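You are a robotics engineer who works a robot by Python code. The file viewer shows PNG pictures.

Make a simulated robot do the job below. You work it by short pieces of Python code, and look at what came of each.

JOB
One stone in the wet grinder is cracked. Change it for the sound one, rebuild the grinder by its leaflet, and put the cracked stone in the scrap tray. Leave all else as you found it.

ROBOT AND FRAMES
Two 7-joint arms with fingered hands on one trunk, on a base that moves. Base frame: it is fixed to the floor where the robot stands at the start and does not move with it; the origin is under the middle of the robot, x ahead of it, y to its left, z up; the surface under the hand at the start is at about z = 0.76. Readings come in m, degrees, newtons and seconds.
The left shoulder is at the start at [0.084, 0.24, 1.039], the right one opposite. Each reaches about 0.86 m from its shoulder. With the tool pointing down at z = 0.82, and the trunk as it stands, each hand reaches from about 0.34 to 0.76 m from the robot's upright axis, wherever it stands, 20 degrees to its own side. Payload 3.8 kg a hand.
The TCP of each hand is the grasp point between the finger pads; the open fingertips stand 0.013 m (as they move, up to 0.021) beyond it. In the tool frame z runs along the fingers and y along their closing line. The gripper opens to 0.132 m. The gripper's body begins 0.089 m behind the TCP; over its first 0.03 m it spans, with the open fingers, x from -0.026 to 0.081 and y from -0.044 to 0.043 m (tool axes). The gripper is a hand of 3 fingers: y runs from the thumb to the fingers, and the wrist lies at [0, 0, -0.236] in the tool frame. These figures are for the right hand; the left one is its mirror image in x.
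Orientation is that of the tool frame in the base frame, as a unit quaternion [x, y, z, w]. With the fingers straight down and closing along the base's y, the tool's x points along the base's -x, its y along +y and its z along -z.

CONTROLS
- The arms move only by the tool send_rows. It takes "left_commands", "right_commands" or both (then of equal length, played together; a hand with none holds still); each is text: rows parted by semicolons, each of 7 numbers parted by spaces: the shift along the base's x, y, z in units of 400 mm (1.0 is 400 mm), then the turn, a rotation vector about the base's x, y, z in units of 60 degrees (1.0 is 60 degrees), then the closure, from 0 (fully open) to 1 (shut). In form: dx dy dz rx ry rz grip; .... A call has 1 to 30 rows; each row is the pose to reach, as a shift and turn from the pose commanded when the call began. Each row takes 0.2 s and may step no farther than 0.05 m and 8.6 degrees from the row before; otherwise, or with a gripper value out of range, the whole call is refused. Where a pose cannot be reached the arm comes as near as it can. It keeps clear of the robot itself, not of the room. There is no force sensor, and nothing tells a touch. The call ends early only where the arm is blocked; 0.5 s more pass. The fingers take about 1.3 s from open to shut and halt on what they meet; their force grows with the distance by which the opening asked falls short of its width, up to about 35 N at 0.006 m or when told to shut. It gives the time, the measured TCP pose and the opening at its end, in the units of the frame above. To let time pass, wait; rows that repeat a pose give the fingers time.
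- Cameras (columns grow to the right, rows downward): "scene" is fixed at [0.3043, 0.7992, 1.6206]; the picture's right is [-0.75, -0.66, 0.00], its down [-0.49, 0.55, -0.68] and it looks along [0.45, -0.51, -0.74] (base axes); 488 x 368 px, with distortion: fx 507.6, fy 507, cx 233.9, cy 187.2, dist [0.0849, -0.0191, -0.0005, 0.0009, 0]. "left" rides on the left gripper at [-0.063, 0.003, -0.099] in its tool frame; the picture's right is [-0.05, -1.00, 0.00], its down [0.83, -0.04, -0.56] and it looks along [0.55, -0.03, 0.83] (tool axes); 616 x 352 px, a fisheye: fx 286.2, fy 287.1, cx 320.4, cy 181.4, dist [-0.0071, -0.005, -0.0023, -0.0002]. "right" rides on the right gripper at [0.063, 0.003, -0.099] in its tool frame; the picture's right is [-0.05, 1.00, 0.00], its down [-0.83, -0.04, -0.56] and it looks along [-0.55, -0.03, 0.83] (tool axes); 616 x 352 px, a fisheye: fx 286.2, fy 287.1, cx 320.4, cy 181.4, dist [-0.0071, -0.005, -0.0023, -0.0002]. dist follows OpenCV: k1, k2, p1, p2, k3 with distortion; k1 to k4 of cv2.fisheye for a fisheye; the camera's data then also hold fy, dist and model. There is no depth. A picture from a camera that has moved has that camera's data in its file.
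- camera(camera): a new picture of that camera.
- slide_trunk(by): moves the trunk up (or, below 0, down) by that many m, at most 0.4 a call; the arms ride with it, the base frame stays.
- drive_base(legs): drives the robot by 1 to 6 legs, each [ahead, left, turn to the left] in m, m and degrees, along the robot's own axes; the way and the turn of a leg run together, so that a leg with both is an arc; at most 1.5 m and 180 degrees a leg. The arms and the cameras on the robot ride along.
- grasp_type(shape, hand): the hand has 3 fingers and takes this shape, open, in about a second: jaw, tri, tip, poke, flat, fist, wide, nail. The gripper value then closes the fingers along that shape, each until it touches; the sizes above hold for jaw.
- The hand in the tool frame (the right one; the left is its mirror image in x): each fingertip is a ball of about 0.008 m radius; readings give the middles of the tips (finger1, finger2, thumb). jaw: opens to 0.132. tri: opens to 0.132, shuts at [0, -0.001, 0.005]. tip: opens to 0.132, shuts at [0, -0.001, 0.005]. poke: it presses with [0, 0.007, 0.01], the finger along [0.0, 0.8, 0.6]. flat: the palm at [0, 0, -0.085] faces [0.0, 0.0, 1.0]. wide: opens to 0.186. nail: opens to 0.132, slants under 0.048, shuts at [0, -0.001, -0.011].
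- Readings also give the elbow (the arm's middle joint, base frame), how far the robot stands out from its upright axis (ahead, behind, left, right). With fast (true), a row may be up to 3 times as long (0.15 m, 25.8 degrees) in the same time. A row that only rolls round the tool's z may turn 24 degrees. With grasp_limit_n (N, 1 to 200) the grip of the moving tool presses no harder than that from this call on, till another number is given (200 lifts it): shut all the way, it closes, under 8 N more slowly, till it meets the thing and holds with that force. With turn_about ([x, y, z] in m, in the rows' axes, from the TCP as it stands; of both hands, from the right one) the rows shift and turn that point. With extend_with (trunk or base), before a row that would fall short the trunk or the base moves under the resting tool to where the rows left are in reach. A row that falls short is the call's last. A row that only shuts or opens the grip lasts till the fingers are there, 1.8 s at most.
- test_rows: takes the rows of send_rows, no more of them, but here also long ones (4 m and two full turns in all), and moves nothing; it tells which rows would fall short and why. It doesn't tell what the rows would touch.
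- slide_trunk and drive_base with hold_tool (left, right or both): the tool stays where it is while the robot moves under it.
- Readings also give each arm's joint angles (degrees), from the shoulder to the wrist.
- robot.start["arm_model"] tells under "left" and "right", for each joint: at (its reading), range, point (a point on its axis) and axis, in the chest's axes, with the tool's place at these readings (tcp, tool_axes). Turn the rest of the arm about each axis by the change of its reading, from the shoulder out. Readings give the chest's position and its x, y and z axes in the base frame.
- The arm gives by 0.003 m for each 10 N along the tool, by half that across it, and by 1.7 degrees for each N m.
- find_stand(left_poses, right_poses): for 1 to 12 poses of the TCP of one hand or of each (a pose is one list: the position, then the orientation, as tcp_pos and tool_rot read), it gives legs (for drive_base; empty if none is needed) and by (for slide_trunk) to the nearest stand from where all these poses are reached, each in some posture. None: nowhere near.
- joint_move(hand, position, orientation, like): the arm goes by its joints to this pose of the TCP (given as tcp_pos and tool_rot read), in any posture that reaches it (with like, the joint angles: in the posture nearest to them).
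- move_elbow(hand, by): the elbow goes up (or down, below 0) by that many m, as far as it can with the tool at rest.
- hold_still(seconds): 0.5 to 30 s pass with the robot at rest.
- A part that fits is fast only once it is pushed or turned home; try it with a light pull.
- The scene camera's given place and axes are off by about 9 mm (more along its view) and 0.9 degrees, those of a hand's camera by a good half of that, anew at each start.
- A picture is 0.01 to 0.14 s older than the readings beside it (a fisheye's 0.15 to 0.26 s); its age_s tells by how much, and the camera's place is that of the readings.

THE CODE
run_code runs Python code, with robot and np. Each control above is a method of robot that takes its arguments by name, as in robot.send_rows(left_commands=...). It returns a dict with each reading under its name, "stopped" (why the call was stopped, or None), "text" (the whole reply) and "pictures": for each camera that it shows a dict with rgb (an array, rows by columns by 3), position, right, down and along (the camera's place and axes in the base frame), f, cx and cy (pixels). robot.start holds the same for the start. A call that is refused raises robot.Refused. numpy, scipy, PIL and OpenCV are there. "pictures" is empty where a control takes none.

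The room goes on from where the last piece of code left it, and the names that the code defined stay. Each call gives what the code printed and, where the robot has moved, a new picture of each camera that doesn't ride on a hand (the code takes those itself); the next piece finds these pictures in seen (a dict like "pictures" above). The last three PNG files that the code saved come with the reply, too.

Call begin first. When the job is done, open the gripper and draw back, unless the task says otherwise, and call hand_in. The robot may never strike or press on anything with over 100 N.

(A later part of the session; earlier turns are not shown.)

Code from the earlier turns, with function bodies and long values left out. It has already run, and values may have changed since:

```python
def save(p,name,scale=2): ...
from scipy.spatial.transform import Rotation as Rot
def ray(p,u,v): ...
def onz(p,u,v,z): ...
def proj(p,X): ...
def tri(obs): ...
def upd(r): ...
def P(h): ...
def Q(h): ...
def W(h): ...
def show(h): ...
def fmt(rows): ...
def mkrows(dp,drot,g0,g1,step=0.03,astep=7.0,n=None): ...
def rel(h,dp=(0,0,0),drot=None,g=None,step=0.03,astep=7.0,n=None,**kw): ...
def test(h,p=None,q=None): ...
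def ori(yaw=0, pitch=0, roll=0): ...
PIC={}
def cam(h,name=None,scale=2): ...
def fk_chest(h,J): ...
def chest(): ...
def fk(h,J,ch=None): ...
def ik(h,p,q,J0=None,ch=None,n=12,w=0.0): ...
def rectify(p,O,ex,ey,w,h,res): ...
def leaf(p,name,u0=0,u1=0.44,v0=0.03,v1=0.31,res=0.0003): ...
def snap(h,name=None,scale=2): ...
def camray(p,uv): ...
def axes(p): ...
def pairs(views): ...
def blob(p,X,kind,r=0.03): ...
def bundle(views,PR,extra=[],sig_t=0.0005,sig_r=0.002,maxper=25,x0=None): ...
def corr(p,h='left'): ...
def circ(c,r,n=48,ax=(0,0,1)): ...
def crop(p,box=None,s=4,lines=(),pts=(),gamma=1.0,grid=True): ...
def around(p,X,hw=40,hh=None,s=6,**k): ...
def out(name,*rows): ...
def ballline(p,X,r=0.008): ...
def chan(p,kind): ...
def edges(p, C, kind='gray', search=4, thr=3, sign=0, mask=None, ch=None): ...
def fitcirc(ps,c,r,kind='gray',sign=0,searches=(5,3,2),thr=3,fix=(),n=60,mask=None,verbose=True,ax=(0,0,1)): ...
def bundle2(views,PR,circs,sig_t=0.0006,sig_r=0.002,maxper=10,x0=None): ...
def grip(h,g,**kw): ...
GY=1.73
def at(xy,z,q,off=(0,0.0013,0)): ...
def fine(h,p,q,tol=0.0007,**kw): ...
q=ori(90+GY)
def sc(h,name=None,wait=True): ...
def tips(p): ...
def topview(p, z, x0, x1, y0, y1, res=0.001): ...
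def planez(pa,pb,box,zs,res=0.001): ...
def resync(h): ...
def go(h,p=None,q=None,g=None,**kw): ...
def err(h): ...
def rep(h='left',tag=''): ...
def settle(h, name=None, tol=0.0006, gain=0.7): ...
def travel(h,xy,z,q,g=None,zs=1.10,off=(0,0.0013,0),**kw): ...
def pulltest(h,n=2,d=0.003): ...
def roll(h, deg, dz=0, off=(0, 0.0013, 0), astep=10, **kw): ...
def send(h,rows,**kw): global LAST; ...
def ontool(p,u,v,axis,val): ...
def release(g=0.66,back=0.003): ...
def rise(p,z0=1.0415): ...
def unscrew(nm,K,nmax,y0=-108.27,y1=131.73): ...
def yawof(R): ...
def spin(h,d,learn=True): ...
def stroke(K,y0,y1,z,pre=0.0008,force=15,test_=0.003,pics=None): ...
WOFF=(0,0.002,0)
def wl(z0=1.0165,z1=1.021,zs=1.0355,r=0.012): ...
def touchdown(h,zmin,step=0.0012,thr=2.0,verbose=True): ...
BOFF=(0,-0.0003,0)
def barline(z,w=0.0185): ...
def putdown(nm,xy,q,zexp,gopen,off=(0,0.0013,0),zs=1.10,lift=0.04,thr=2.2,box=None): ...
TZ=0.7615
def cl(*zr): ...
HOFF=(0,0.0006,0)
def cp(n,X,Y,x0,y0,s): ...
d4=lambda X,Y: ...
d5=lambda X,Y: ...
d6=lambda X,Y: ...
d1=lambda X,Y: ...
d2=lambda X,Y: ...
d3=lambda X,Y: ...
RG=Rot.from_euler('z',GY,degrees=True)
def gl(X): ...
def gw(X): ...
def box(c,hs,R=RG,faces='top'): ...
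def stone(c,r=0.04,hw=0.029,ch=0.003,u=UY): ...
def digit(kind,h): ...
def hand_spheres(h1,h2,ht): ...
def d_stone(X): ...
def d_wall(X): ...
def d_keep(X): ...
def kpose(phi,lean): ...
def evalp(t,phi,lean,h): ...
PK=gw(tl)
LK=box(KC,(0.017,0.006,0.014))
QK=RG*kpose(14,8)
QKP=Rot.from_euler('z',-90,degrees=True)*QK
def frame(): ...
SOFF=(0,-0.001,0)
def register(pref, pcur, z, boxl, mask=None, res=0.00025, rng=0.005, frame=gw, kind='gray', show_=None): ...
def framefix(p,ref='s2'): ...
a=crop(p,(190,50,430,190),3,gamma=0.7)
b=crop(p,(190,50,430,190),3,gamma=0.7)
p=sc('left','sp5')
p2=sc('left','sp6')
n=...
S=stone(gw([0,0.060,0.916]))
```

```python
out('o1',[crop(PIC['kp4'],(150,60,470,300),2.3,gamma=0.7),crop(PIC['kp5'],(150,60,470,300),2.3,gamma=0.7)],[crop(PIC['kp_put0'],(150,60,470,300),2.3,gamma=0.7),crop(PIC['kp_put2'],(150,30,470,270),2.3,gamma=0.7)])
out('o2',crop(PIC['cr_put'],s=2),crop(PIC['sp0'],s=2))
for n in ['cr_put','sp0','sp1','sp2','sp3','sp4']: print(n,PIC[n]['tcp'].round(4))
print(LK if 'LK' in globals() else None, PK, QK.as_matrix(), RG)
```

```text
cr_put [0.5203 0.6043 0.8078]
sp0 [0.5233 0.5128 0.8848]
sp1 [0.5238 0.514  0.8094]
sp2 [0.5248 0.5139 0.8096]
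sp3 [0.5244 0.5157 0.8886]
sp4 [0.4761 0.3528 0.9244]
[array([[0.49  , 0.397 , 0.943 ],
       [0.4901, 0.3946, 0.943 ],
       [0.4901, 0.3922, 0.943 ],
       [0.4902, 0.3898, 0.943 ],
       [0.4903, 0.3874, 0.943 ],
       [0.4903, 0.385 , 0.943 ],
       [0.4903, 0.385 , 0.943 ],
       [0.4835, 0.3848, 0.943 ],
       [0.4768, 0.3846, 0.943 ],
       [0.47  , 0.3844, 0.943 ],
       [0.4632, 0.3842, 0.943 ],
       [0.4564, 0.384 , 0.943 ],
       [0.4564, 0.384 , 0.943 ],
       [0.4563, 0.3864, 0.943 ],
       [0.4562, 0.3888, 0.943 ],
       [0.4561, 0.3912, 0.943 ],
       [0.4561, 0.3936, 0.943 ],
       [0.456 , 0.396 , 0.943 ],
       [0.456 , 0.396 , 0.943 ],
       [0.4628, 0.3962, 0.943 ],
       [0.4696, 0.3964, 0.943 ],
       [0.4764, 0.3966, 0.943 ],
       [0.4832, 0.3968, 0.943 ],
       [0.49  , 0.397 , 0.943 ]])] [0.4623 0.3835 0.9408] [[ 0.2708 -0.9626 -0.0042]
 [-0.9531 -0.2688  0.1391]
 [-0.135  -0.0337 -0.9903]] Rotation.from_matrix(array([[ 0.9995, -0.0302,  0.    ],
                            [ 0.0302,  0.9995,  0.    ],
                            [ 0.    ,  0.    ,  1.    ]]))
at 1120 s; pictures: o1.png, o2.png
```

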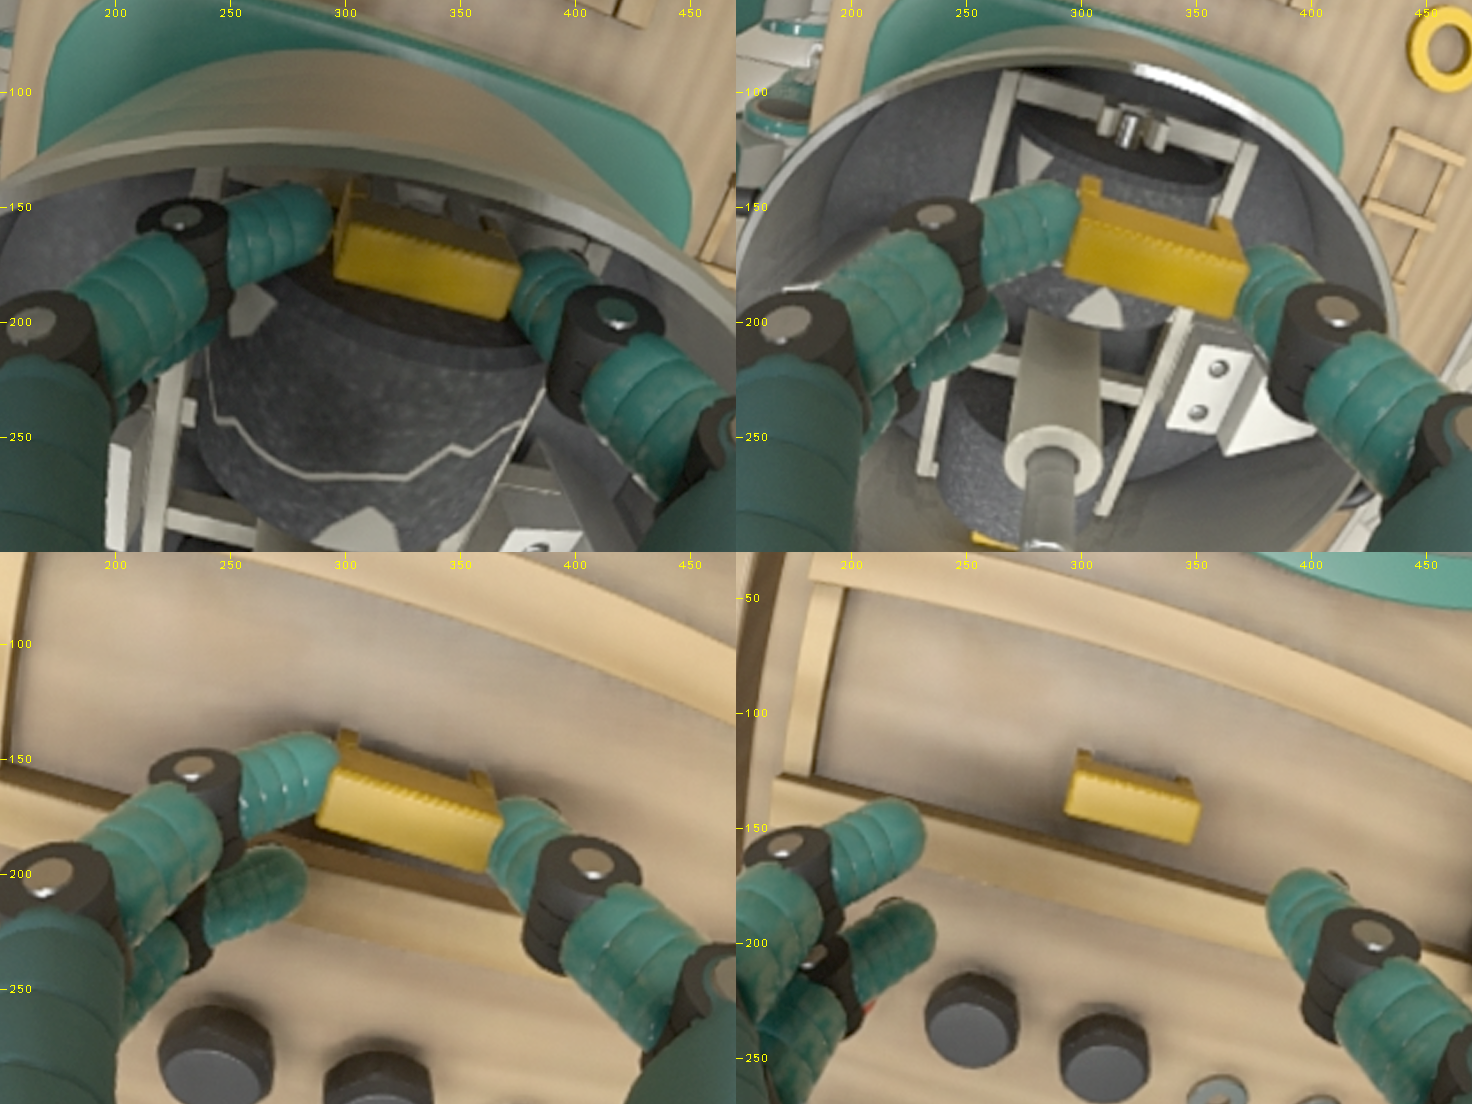

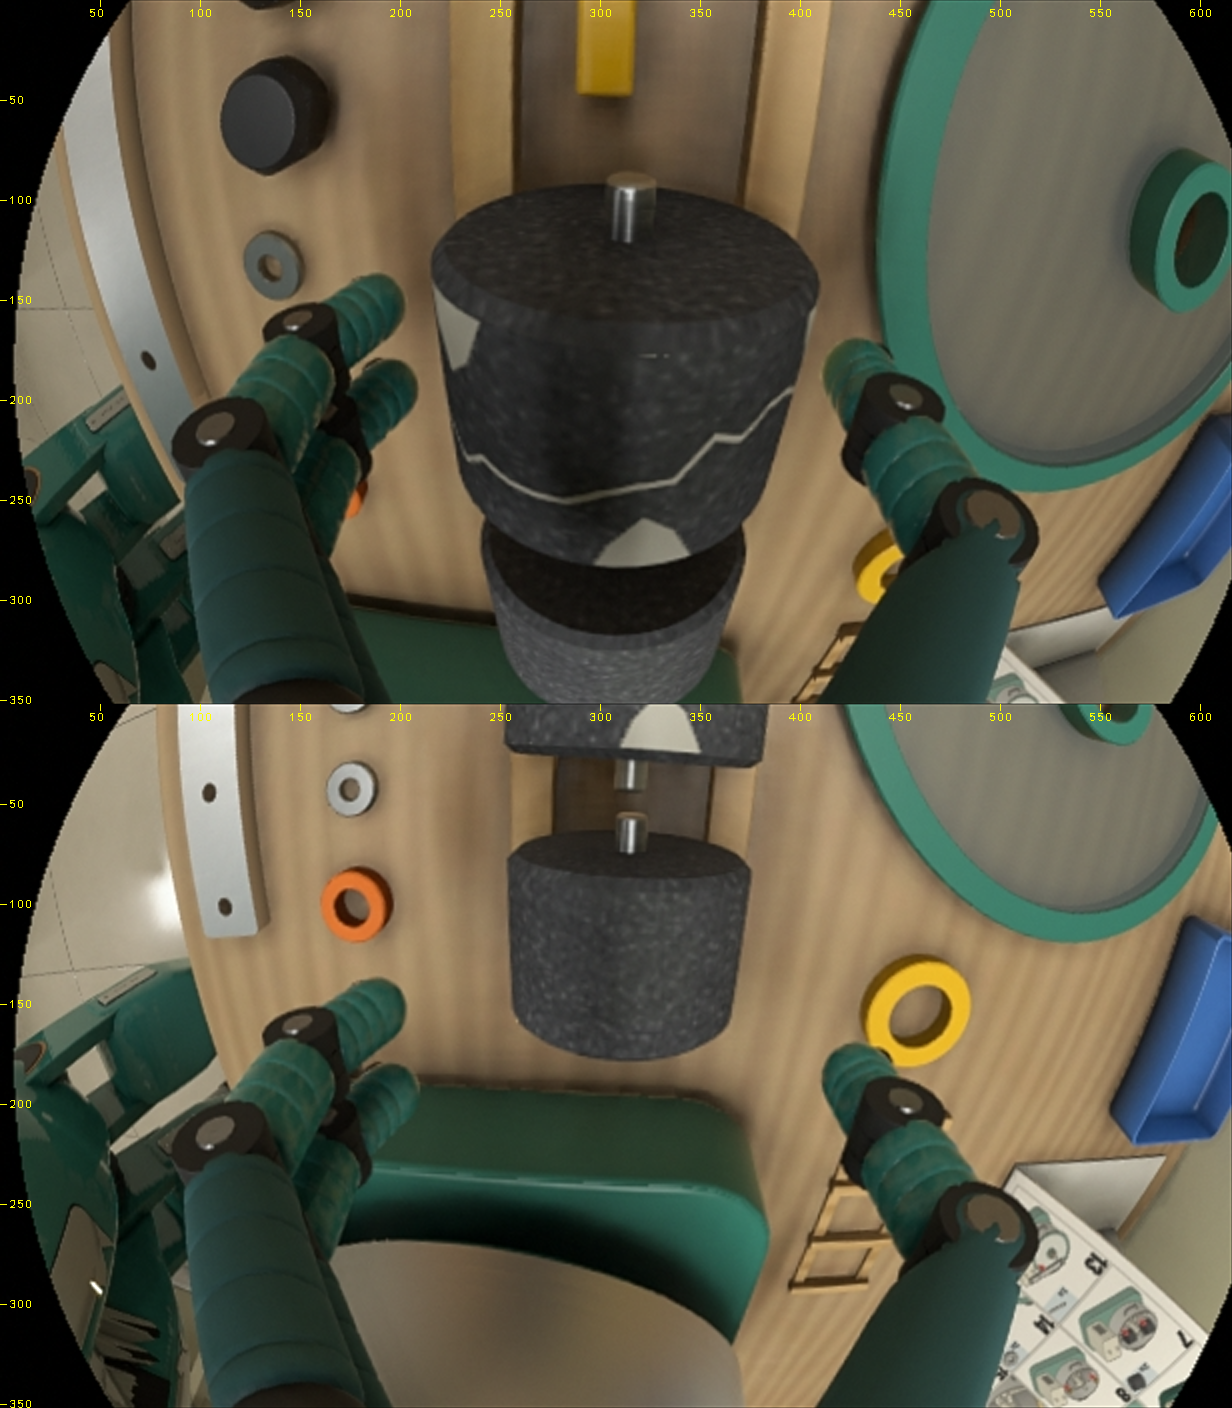

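```python
print(SOFF,HOFF,BOFF,WOFF)
travel('left',(0.522,0.6055),0.885,q,g=0.27,zs=1.08,off=SOFF); p=settle('left','cs0'); rep()
out('o1',crop(p,s=2,lines=stone([0.522,0.6055,0.8015])))
```

```text
(0, -0.001, 0) (0, 0.0006, 0) (0, -0.0003, 0) (0, 0.002, 0)
 p [0.5218 0.606  0.8855] e_mm [0.8 0.5 0.5] e_deg [-0.13 -0.05 -0.05] w 0.095
at 1126 s; pictures: scene, o1.png
```

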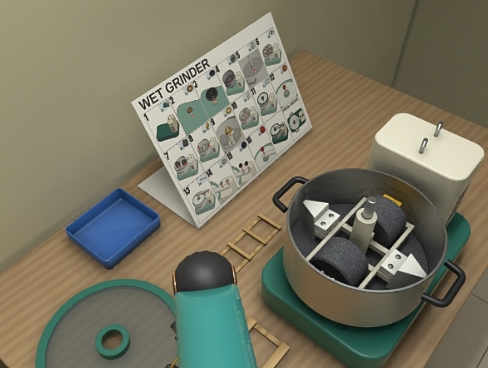

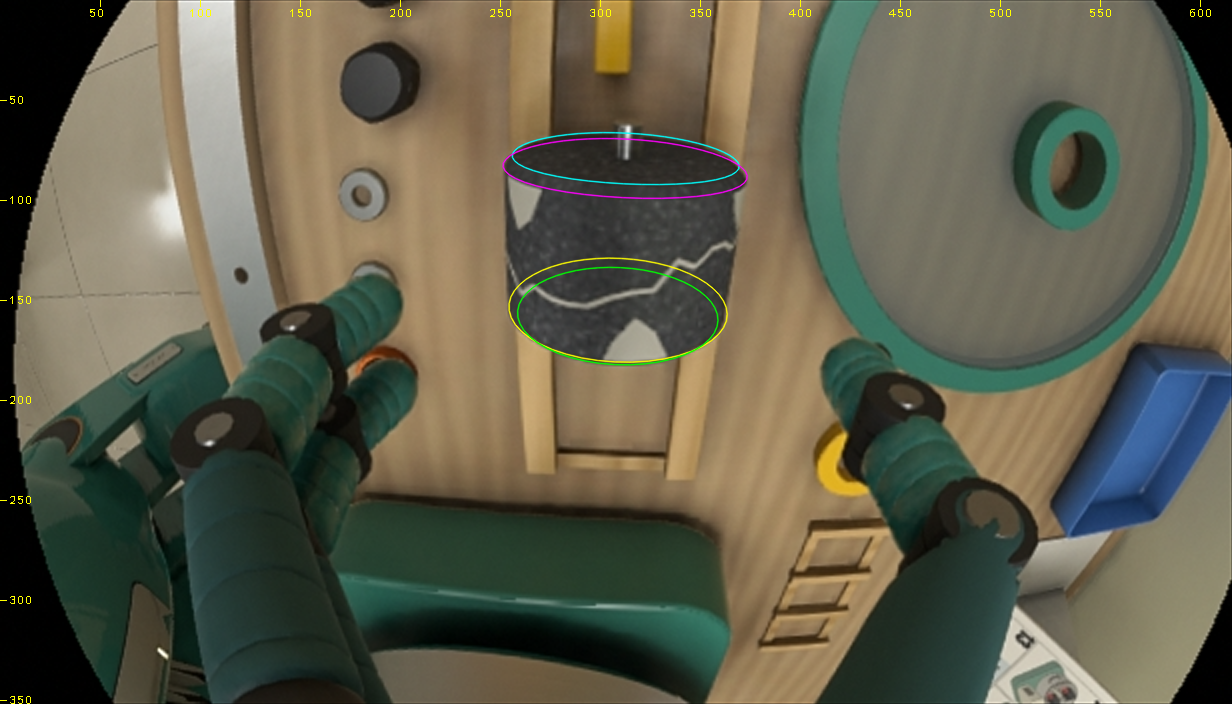

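```python
go('left',at((0.522,0.6055),0.809,q,SOFF),q,step=0.015); p=settle('left','cs1'); rep()
grip('left',1.0,grasp_limit_n=35); p=sc('left','cs2'); rep()
rel('left',(0,0,0.035),step=0.008); p2=sc('left','cs3'); rep()
out('o1',[crop(p,(150,20,470,320),2.3),crop(p2,(150,20,470,320),2.3)])
```

```text
p [0.5212 0.6056 0.8091] e_mm [0.2 0.1 0.1] e_deg [-0.11 -0.01 -0.05] w 0.095
 p [0.5214 0.6057 0.8092] e_mm [0.4 0.2 0.2] e_deg [-0.07 -0.08 -0.06] w 0.0714
 p [0.5206 0.6062 0.8435] e_mm [-0.4  0.8 -0.5] e_deg [ 0.16  0.09 -0.02] w 0.0714
at 1132 s; pictures: scene, o1.png
```

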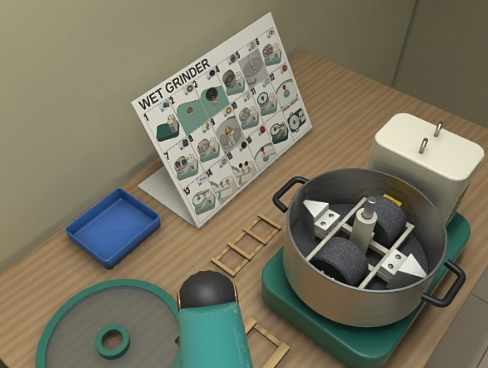

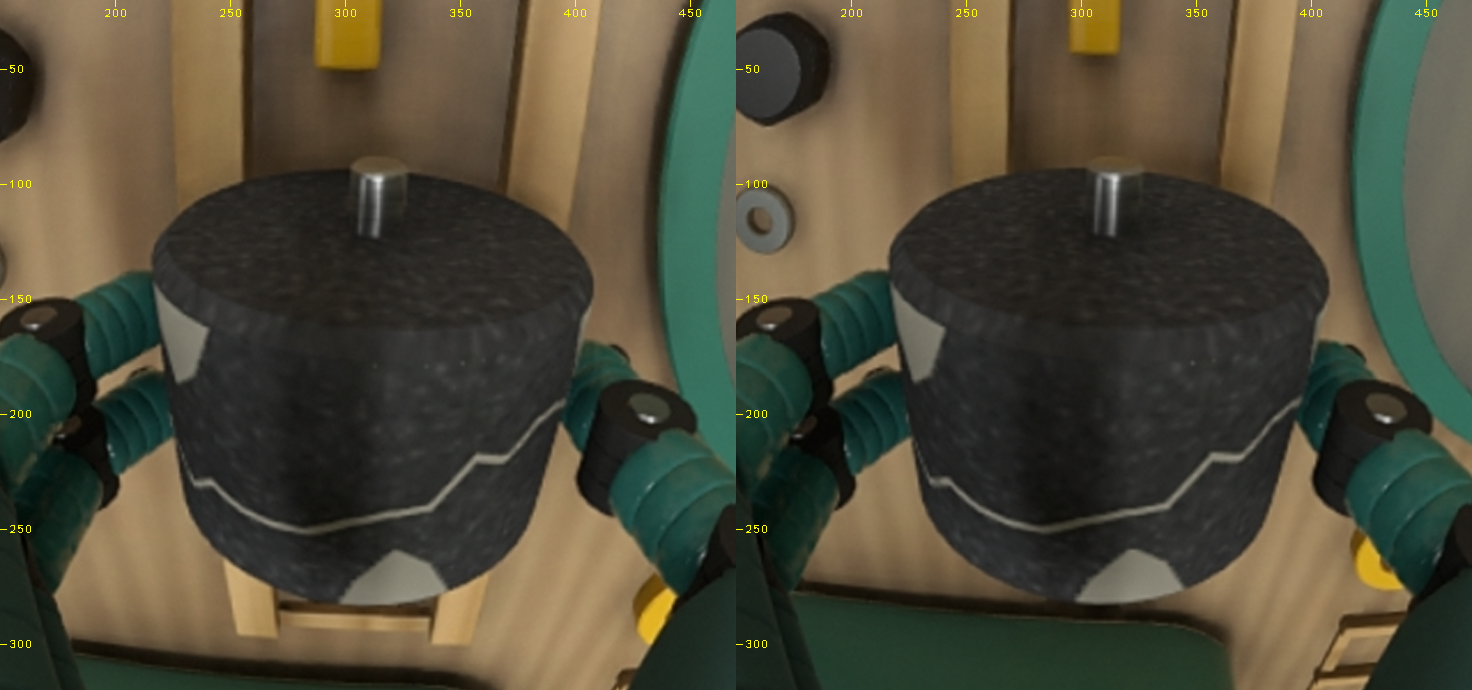

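```python
putdown('crack',(0.5252,0.514),q,0.8085,0.27,off=SOFF,zs=0.84,lift=0.08,box=(150,20,470,320))
```

```text
touch [(0.8099, -0.4), (0.8102, 1.1), (0.81, 2.1), (0.8099, 3.2)]
 p [0.5238 0.5146 0.8101] e_mm [-0.4  0.6  1.3] e_deg [ 0.13 -0.02  0.03] w 0.0714
at 1147 s; pictures: scene, m1.png
```

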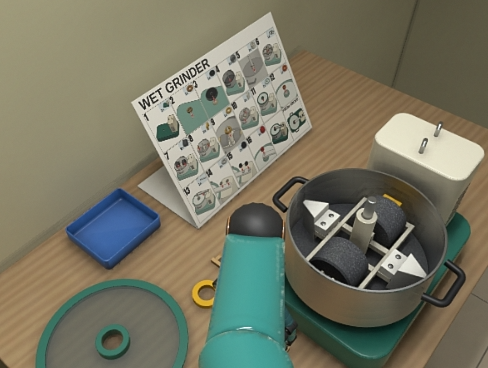

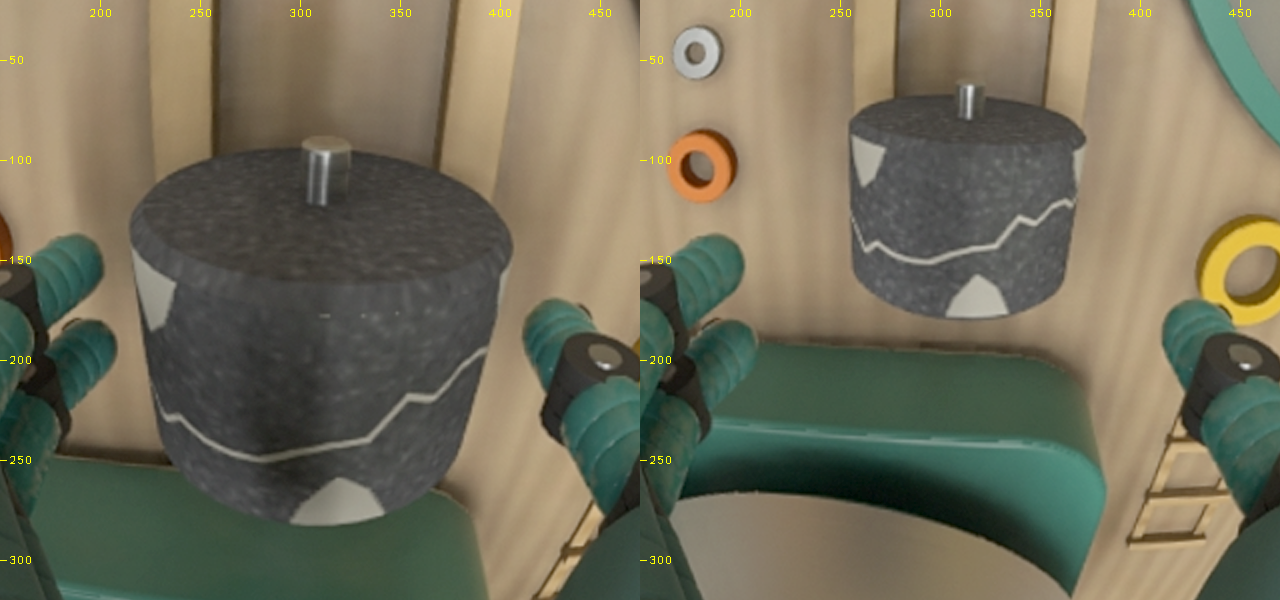

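```python
go('left',[0.517,0.66,0.885],q,g=0.5); go('left',[0.517,0.66,0.845],q); pa=settle('left','kq0'); rep()
go('left',[0.505,0.685,0.88],QKP); go('left',[0.505,0.685,0.835],QKP); pb=settle('left','kq1'); rep()
KR=Rot.from_euler('z',GY-90,degrees=True)
Lk=box([0.515,0.675,0.7895],(0.017,0.006,0),KR)
out('o1',[around(pa,[0.515,0.675,0.78],60,s=6,lines=Lk,gamma=0.8),around(pb,[0.515,0.675,0.78],60,s=6,lines=Lk,gamma=0.8)],crop(pb,s=2))
```

```text
p [0.5171 0.6596 0.8454] e_mm [ 0.1 -0.4  0.4] e_deg [0.16 0.01 0.03] w 0.0648
 p [0.5045 0.685  0.8342] e_mm [-0.5 -0.  -0.8] e_deg [ 0.01 -0.08 -0.19] w 0.0648
at 1155 s; pictures: scene, o1.png
```

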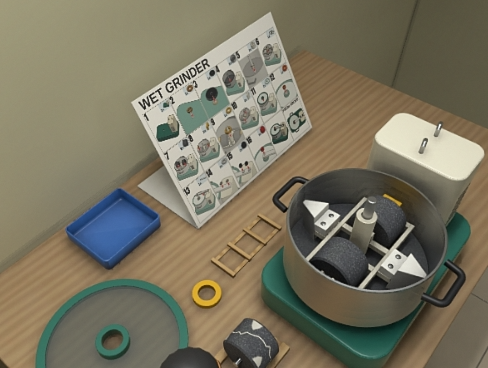

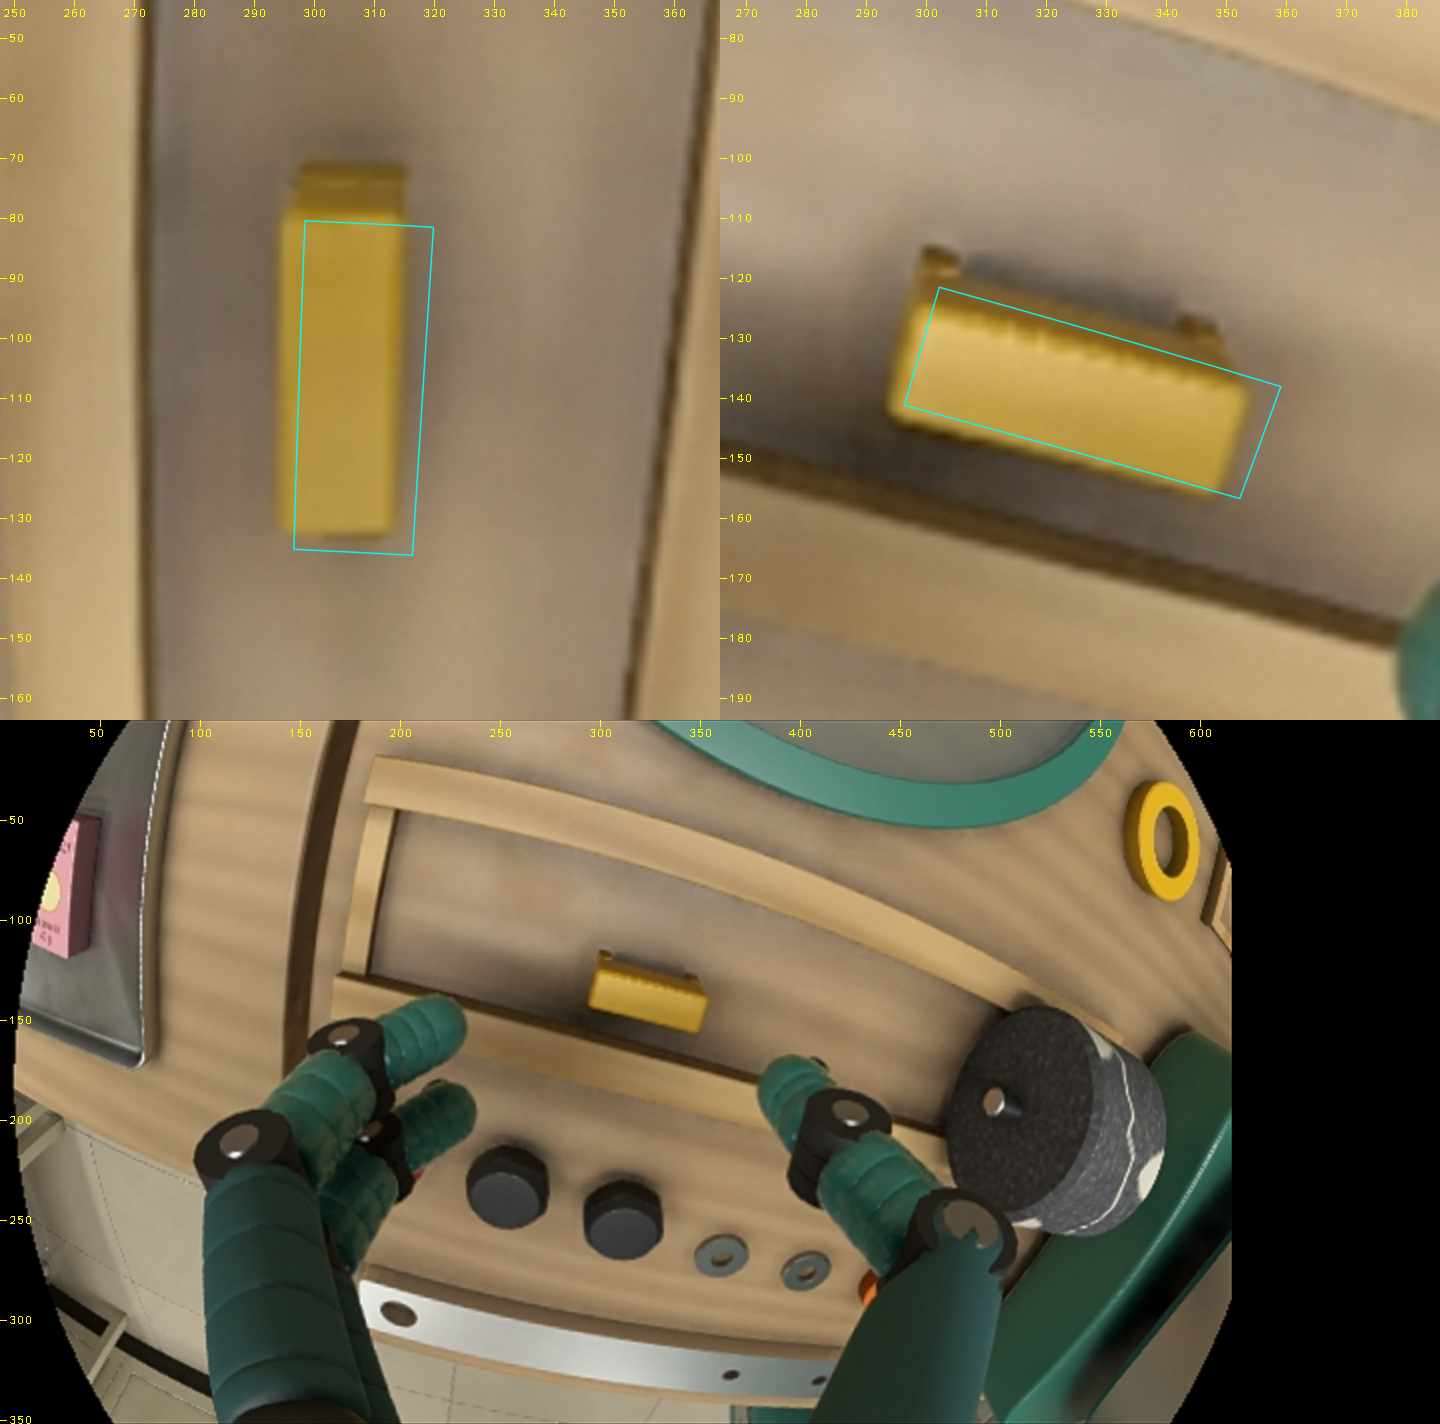

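```python
q0=ori(0)
go('left',[0.56,0.678,0.835],q0,g=0.3); go('left',[0.56,0.678,0.805],q0); pc=settle('left','kq2'); rep()
out('o1',[around(pc,[0.513,0.677,0.775],45,s=10,lines=Lk,gamma=0.8)],crop(pc,s=2))
go('left',[0.56,0.678,0.85],q0)
```

```text
p [0.561  0.6768 0.8047] e_mm [ 1.  -1.2 -0.3] e_deg [-0.26 -0.18 -0.01] w 0.0878
at 1159 s; pictures: scene, o1.png
```

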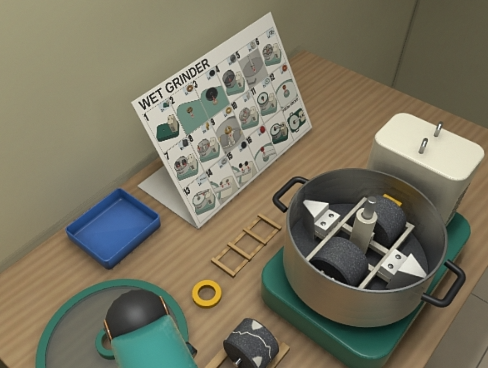

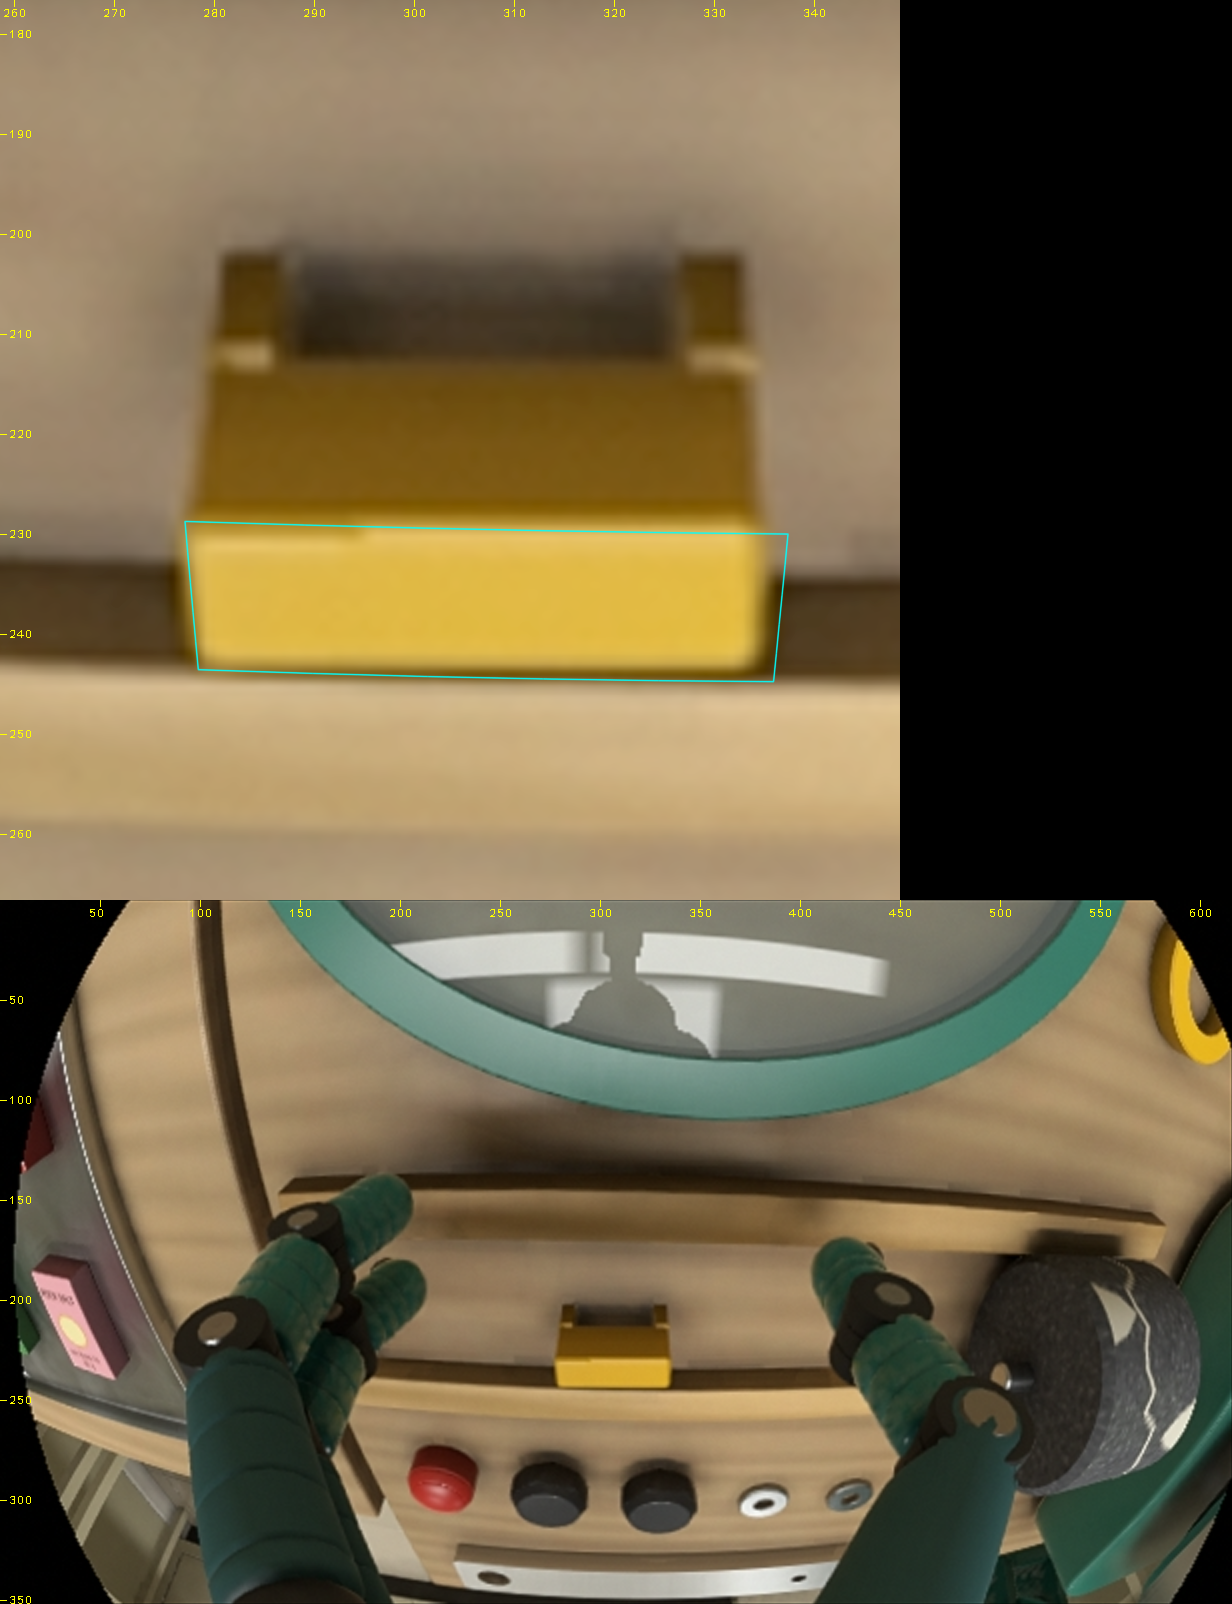

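```python
obs=[[(294.7,79.3),(293.3,143.5),(277.8,243.5)],[(315.3,79.8),(298,123.7),(277.3,228.3)],[(313.2,133.0),(354,137.5),(335,228.5)],[(294,132.5),(349,156.5),(334.5,243.7)]]
Xs=[]
for o in obs:
    X,r=tri([(p_,*uv) for p_,uv in zip((pa,pb,pc),o)]); Xs.append(X); print(X.round(4),(r*1000).round(1))
Xs=np.array(Xs); KC=Xs.mean(0); ax=(Xs[0]+Xs[1]-Xs[2]-Xs[3])/2; print(KC,np.linalg.norm(ax),np.degrees(np.arctan2(-ax[0],ax[1])),np.linalg.norm((Xs[1]+Xs[2]-Xs[0]-Xs[3])/2))
for uv in[(280.7,202),(287,202),(326.7,202),(333,202)]: print(onz(pc,*uv,TZ).round(4))
# rail top edges
for uv in[(200,(1352-900)/2+5),(300,243),(400,248)]: pass
for nm,uvs in(('inner',[(260,242.5),(345,245)]),('outer',[(260,258),(345,260)])): print(nm,[onz(pc,*uv,0.773).round(4) for uv in uvs])
Kc=np.array([0.0003,0.097,0.936])
for lean in (0,4,6,8,10):
    R=kpose(14,lean); t=Kc-R.apply([-0.006,0,0.0045])
    for h in (0.0235,0.030,0.034):
        o={}
        for nm,c,r in hand_spheres(h,0.052,h):
            X=t+R.apply(c)
            for k,f in(('stone',d_stone),('wall',d_wall),('keep',d_keep)): o[nm+k]=min(o.get(nm+k,9),f(X)-r)
        print(lean,h,{k:round(float(v)*1000,1) for k,v in o.items()})
```

```text
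[0.5062 0.6924 0.7877] [0.5 0.6 0.2]
[0.5179 0.6928 0.7866] [0.6 1.  0.4]
[0.5198 0.6594 0.7865] [0.7 0.9 0.2]
[0.508  0.6585 0.7871] [0.3 0.4 0.2]
[0.513  0.6758 0.787 ] 0.0336628010523873 3.0907855574436645 0.011799696937177119
[0.5179 0.6928 0.7615]
[0.5181 0.6888 0.7615]
[0.5196 0.6632 0.7615]
[0.5198 0.6592 0.7615]
inner [array([0.4912, 0.7066, 0.773 ]), array([0.4924, 0.649 , 0.773 ])]
outer [array([0.475 , 0.7079, 0.773 ]), array([0.4769, 0.6471, 0.773 ])]
0 0.0235 {'Astone': -0.7, 'Awall': 8.4, 'Akeep': -0.5, 'Bstone': 2.0, 'Bwall': 26.9, 'Bkeep': 29.9, 'Tstone': 0.1, 'Twall': 1.6, 'Tkeep': -0.5}
0 0.03 {'Astone': -1.2, 'Awall': 7.7, 'Akeep': 5.8, 'Bstone': 2.0, 'Bwall': 26.9, 'Bkeep': 29.9, 'Tstone': 1.6, 'Twall': 0.0, 'Tkeep': 5.8}
0 0.034 {'Astone': -2.1, 'Awall': 7.2, 'Akeep': 9.6, 'Bstone': 2.0, 'Bwall': 26.9, 'Bkeep': 29.9, 'Tstone': 2.8, 'Twall': -0.8, 'Tkeep': 9.6}
4 0.0235 {'Astone': -1.1, 'Awall': 9.6, 'Akeep': -0.5, 'Bstone': 1.2, 'Bwall': 28.1, 'Bkeep': 29.9, 'Tstone': 0.0, 'Twall': 4.0, 'Tkeep': -0.5}
4 0.03 {'Astone': -1.2, 'Awall': 8.9, 'Akeep': 5.8, 'Bstone': 1.2, 'Bwall': 28.1, 'Bkeep': 29.9, 'Tstone': 1.6, 'Twall': 2.3, 'Tkeep': 5.8}
4 0.034 {'Astone': -2.1, 'Awall': 8.4, 'Akeep': 9.6, 'Bstone': 1.2, 'Bwall': 28.1, 'Bkeep': 29.9, 'Tstone': 2.8, 'Twall': 1.4, 'Tkeep': 9.6}
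6 0.0235 {'Astone': -1.3, 'Awall': 10.2, 'Akeep': -0.5, 'Bstone': 0.8, 'Bwall': 28.6, 'Bkeep': 29.8, 'Tstone': 0.0, 'Twall': 5.1, 'Tkeep': -0.5}
6 0.03 {'Astone': -1.4, 'Awall': 9.5, 'Akeep': 5.8, 'Bstone': 0.8, 'Bwall': 28.6, 'Bkeep': 29.8, 'Tstone': 1.6, 'Twall': 3.5, 'Tkeep': 5.8}
6 0.034 {'Astone': -2.0, 'Awall': 9.0, 'Akeep': 9.6, 'Bstone': 0.8, 'Bwall': 28.6, 'Bkeep': 29.8, 'Tstone': 2.8, 'Twall': 2.4, 'Tkeep': 9.6}
8 0.0235 {'Astone': -1.5, 'Awall': 10.7, 'Akeep': -0.5, 'Bstone': 0.5, 'Bwall': 29.2, 'Bkeep': 29.7, 'Tstone': -0.2, 'Twall': 6.3, 'Tkeep': -0.5}
8 0.03 {'Astone': -1.6, 'Awall': 10.1, 'Akeep': 5.8, 'Bstone': 0.5, 'Bwall': 29.2, 'Bkeep': 29.7, 'Tstone': 1.6, 'Twall': 4.6, 'Tkeep': 5.8}
8 0.034 {'Astone': -2.0, 'Awall': 9.6, 'Akeep': 9.6, 'Bstone': 0.5, 'Bwall': 29.2, 'Bkeep': 29.7, 'Tstone': 2.8, 'Twall': 3.0, 'Tkeep': 9.6}
10 0.0235 {'Astone': -1.7, 'Awall': 11.3, 'Akeep': -0.5, 'Bstone': 0.2, 'Bwall': 29.7, 'Bkeep': 29.6, 'Tstone': -0.4, 'Twall': 7.2, 'Tkeep': -0.5}
10 0.03 {'Astone': -1.8, 'Awall': 10.7, 'Akeep': 5.8, 'Bstone': 0.2, 'Bwall': 29.7, 'Bkeep': 29.6, 'Tstone': 1.5, 'Twall': 5.6, 'Tkeep': 5.8}
10 0.034 {'Astone': -2.0, 'Awall': 10.3, 'Akeep': 9.6, 'Bstone': 0.2, 'Bwall': 29.7, 'Bkeep': 29.6, 'Tstone': 2.7, 'Twall': 3.7, 'Tkeep': 9.6}
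at 1159 s; pictures: none, as the robot has not moved
```

```python
RK=Rot.from_euler('z',3.1-90,degrees=True); LEAN=6
QP=RK*kpose(14,LEAN)
PIN=np.array([-0.006,-0.0005,0.0045])   # pinch point in the tool frame
KC=np.array([0.5130,0.6758,0.7873])
TP=KC+RK.apply([0,0.0013,0])-[0,0,0.005]-QP.apply(PIN); print(TP)
for h in (0.067,0.0235): print([(TP+QP.apply(v)).round(4) for v in([-0.012,h,0.005],[0.012,h,0.005],[0,-h-0.001,0.004])])
go('left',TP+[0,0,0.06],QP,g=0.1); go('left',TP+[0,0,0.012],QP); p=settle('left','kq3'); rep()
go('left',TP+[0,0,0.004],QP,step=0.004); p=sc('left'); rep()
for i in range(3):
    rel('left',(0,0,-0.00133)); p=sc('left','kq4'); rep(); print(np.array(p['ft']).round(4).tolist())
Lk=box(KC,(0.017,0.006,0),RK)
out('o1',crop(p,(60,40,560,300),3,lines=Lk,gamma=0.8))
```

```text
[0.508  0.6746 0.7862]
[array([0.5003, 0.7422, 0.7807]), array([0.4775, 0.7351, 0.7783]), array([0.5283, 0.6096, 0.7839])]
[array([0.513 , 0.7006, 0.7818]), array([0.4902, 0.6935, 0.7794]), array([0.5156, 0.6512, 0.7828])]
 p [0.5079 0.6745 0.7971] e_mm [-0.1 -0.  -1. ] e_deg [-0.06 -0.17  0.  ] w 0.1196
 p [0.5071 0.6745 0.7899] e_mm [-0.8 -0.1 -0.3] e_deg [-0.09 -0.2   0.06] w 0.1196
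 p [0.5074 0.6759 0.7894] e_mm [-0.6  1.3  0.6] e_deg [-0.06 -0.16  0.01] w 0.1196
[[-0.0125, 0.068, 0.0057], [0.0115, 0.0685, 0.0059], [-0.0003, -0.0699, 0.0045]]
 p [0.508  0.675  0.7876] e_mm [0.  0.4 0.1] e_deg [ 0.12 -0.15  0.07] w 0.1196
[[-0.0125, 0.068, 0.0057], [0.0121, 0.0681, 0.006], [-0.0003, -0.0699, 0.0045]]
 p [0.5076 0.6748 0.7872] e_mm [-0.4  0.2  1.1] e_deg [ 0.22 -0.07  0.06] w 0.1193
[[-0.0125, 0.068, 0.0057], [0.0121, 0.0681, 0.006], [-0.0003, -0.0699, 0.0045]]
at 1167 s; pictures: scene, o1.png
```

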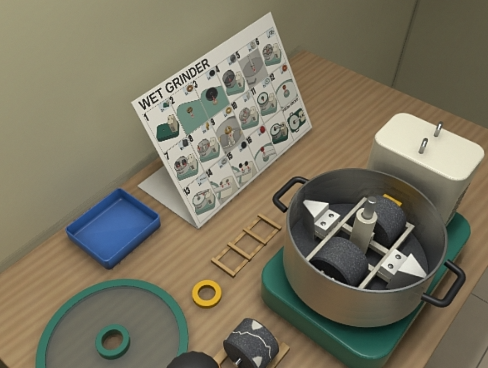

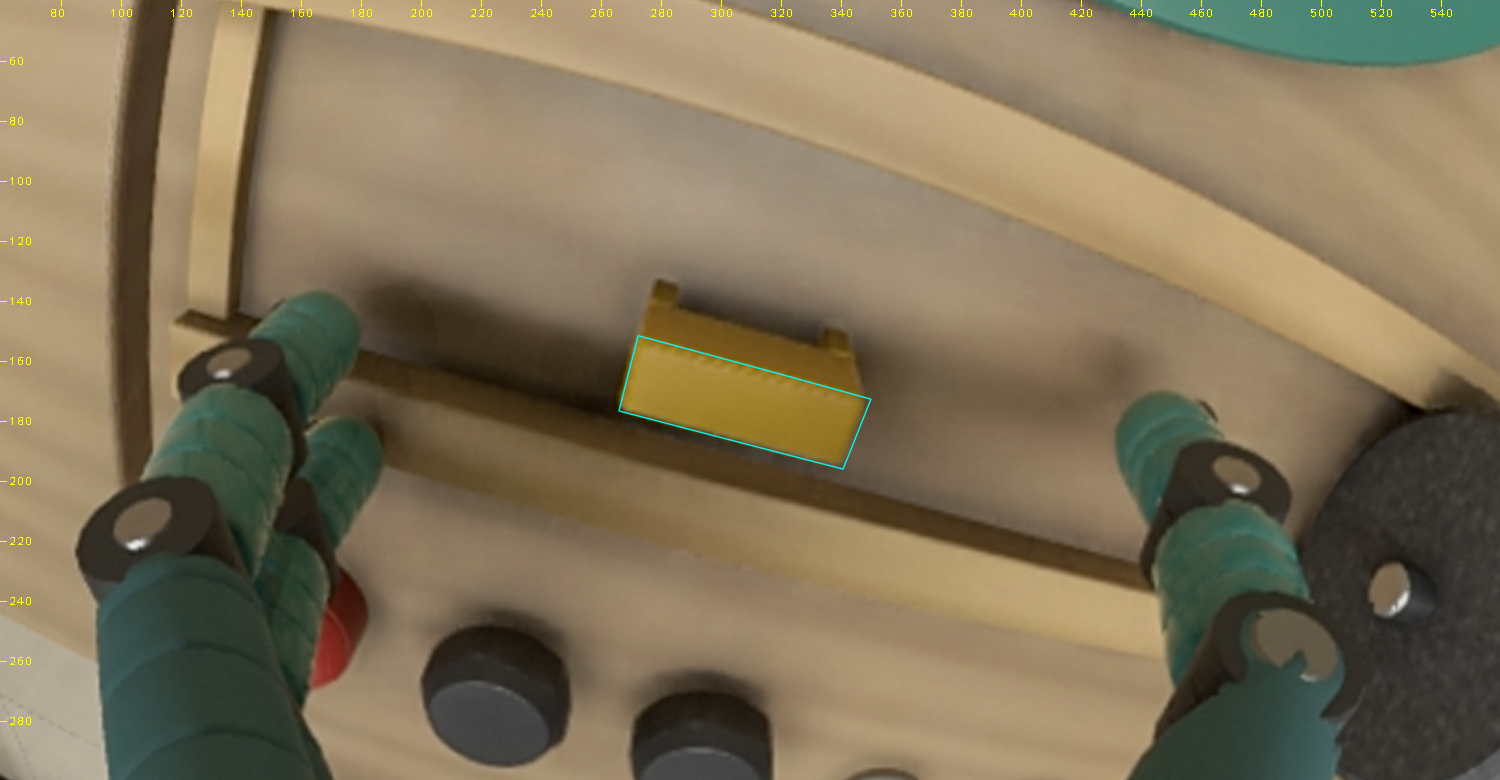

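```python
rel('left',(0,0,-0.0006))
grip('left',0.55,grasp_limit_n=15); p=sc('left','kq5'); rep(); print(np.array(p['ft']).round(4).tolist())
out('o1',crop(p,(60,40,560,300),3,lines=Lk,gamma=0.8))
```

```text
p [0.5073 0.677  0.7881] e_mm [-0.7  2.4  2.5] e_deg [ 0.64  0.02 -0.02] w 0.0588
[[-0.0118, 0.0373, 0.0052], [0.0122, 0.0366, 0.0052], [-0.0005, -0.0381, 0.0042]]
at 1171 s; pictures: scene, o1.png
```

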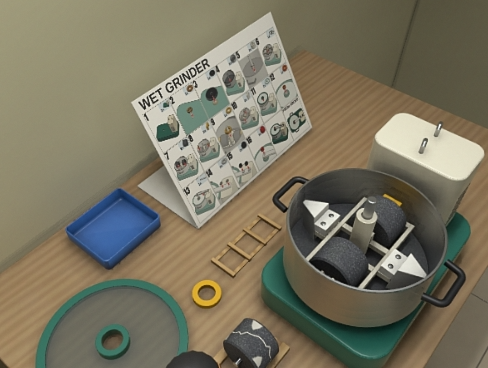

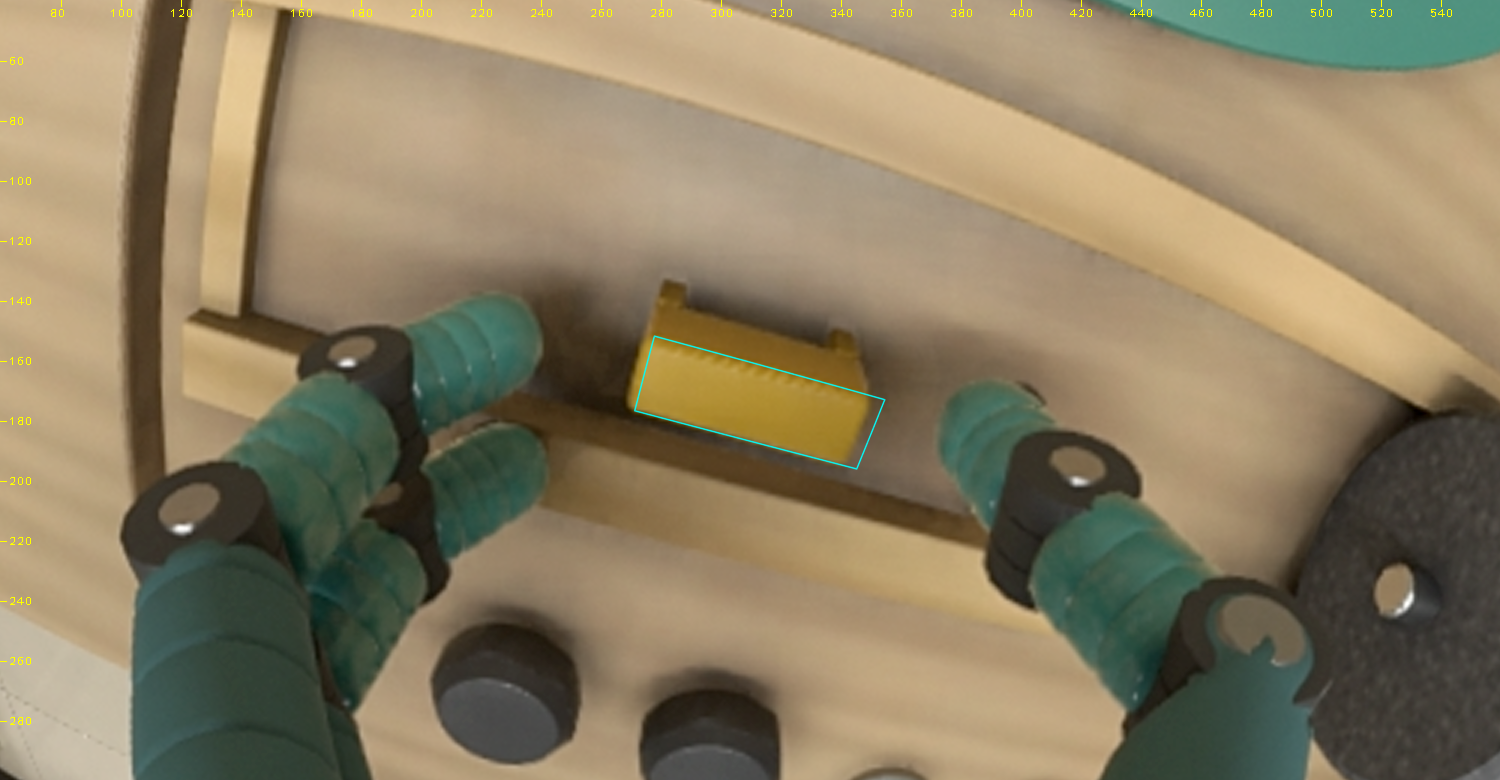

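```python
def ft(p): print(np.array(p['ft']).round(4).tolist())
def onrail(g=0.1,press=0.0006):
    go('left',TP+[0,0,0.006],QP,step=0.004); grip('left',g); p=settle('left')
    go('left',TP+[0,0,-press],QP,step=0.003); p=sc('left'); rep(); ft(p)
onrail()
r=grip('left',0.55,grasp_limit_n=2); print(r['time'] if 'time' in r else r.keys()); print(np.round(r['left_fingertips'],4).tolist())
p=sc('left','kq5'); rep(); ft(p)
p=sc('left','kq5'); rep(); ft(p)
```

```text
p [0.509  0.6739 0.787 ] e_mm [ 1.  -0.7  1.4] e_deg [ 0.44 -0.05 -0.03] w 0.1193
[[-0.0127, 0.067, 0.0064], [0.0125, 0.0681, 0.0046], [-0.0002, -0.0684, 0.0042]]
1178.0
[[-0.0115, 0.0378, 0.0057], [0.012, 0.0422, 0.0037], [-0.0001, -0.0374, 0.0041]]
 p [0.5081 0.6769 0.7894] e_mm [0.1 2.3 3.8] e_deg [ 0.56 -0.   -0.  ] w 0.0578
[[-0.0121, 0.0371, 0.0049], [0.0116, 0.0345, 0.0056], [0.0002, -0.039, 0.0042]]
 p [0.5082 0.6766 0.7893] e_mm [0.2 2.  3.8] e_deg [ 0.47 -0.08 -0.01] w 0.0578
[[-0.0121, 0.0371, 0.0049], [0.0116, 0.0345, 0.0056], [0.0002, -0.039, 0.0042]]
at 1179 s; pictures: scene
```

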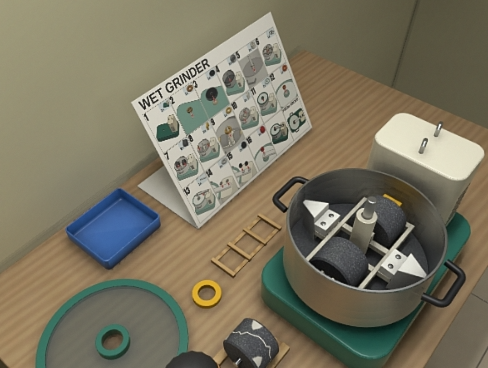

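```python
onrail()
z=np.zeros(3)
r=send('left',[(np.array([0,0,-0.0003]),z,0.3),(np.array([0,0,0.0]),z,0.55),(np.array([0,0,0.006]),z,0.55),(np.array([0,0,0.006]),z,0.55)],grasp_limit_n=2); print(r['time'],np.round(r['left_fingertips'],4).tolist())
p=sc('left','kq5'); rep(); ft(p)
p=sc('left','kq5'); rep(); ft(p)
```

```text
p [0.5084 0.6748 0.7874] e_mm [0.4 0.2 1.8] e_deg [0.44 0.05 0.09] w 0.1185
[[-0.0122, 0.0671, 0.0048], [0.0119, 0.0669, 0.0043], [-0.0008, -0.0686, 0.0037]]
1190.6 [[-0.0119, 0.0405, 0.0049], [0.0123, 0.0435, 0.0043], [0.0003, -0.0449, 0.0032]]
 p [0.5077 0.6767 0.7914] e_mm [-0.3  2.1 -0.2] e_deg [-0.02 -0.14  0.04] w 0.0598
[[-0.0118, 0.0371, 0.0053], [0.0121, 0.0384, 0.0052], [-0.0001, -0.039, 0.0037]]
 p [0.5077 0.6766 0.7913] e_mm [-0.3  2.  -0.3] e_deg [-0.02 -0.14  0.03] w 0.0598
[[-0.0118, 0.0384, 0.0044], [0.0121, 0.0384, 0.0052], [-0.0001, -0.039, 0.0037]]
at 1192 s; pictures: scene
```

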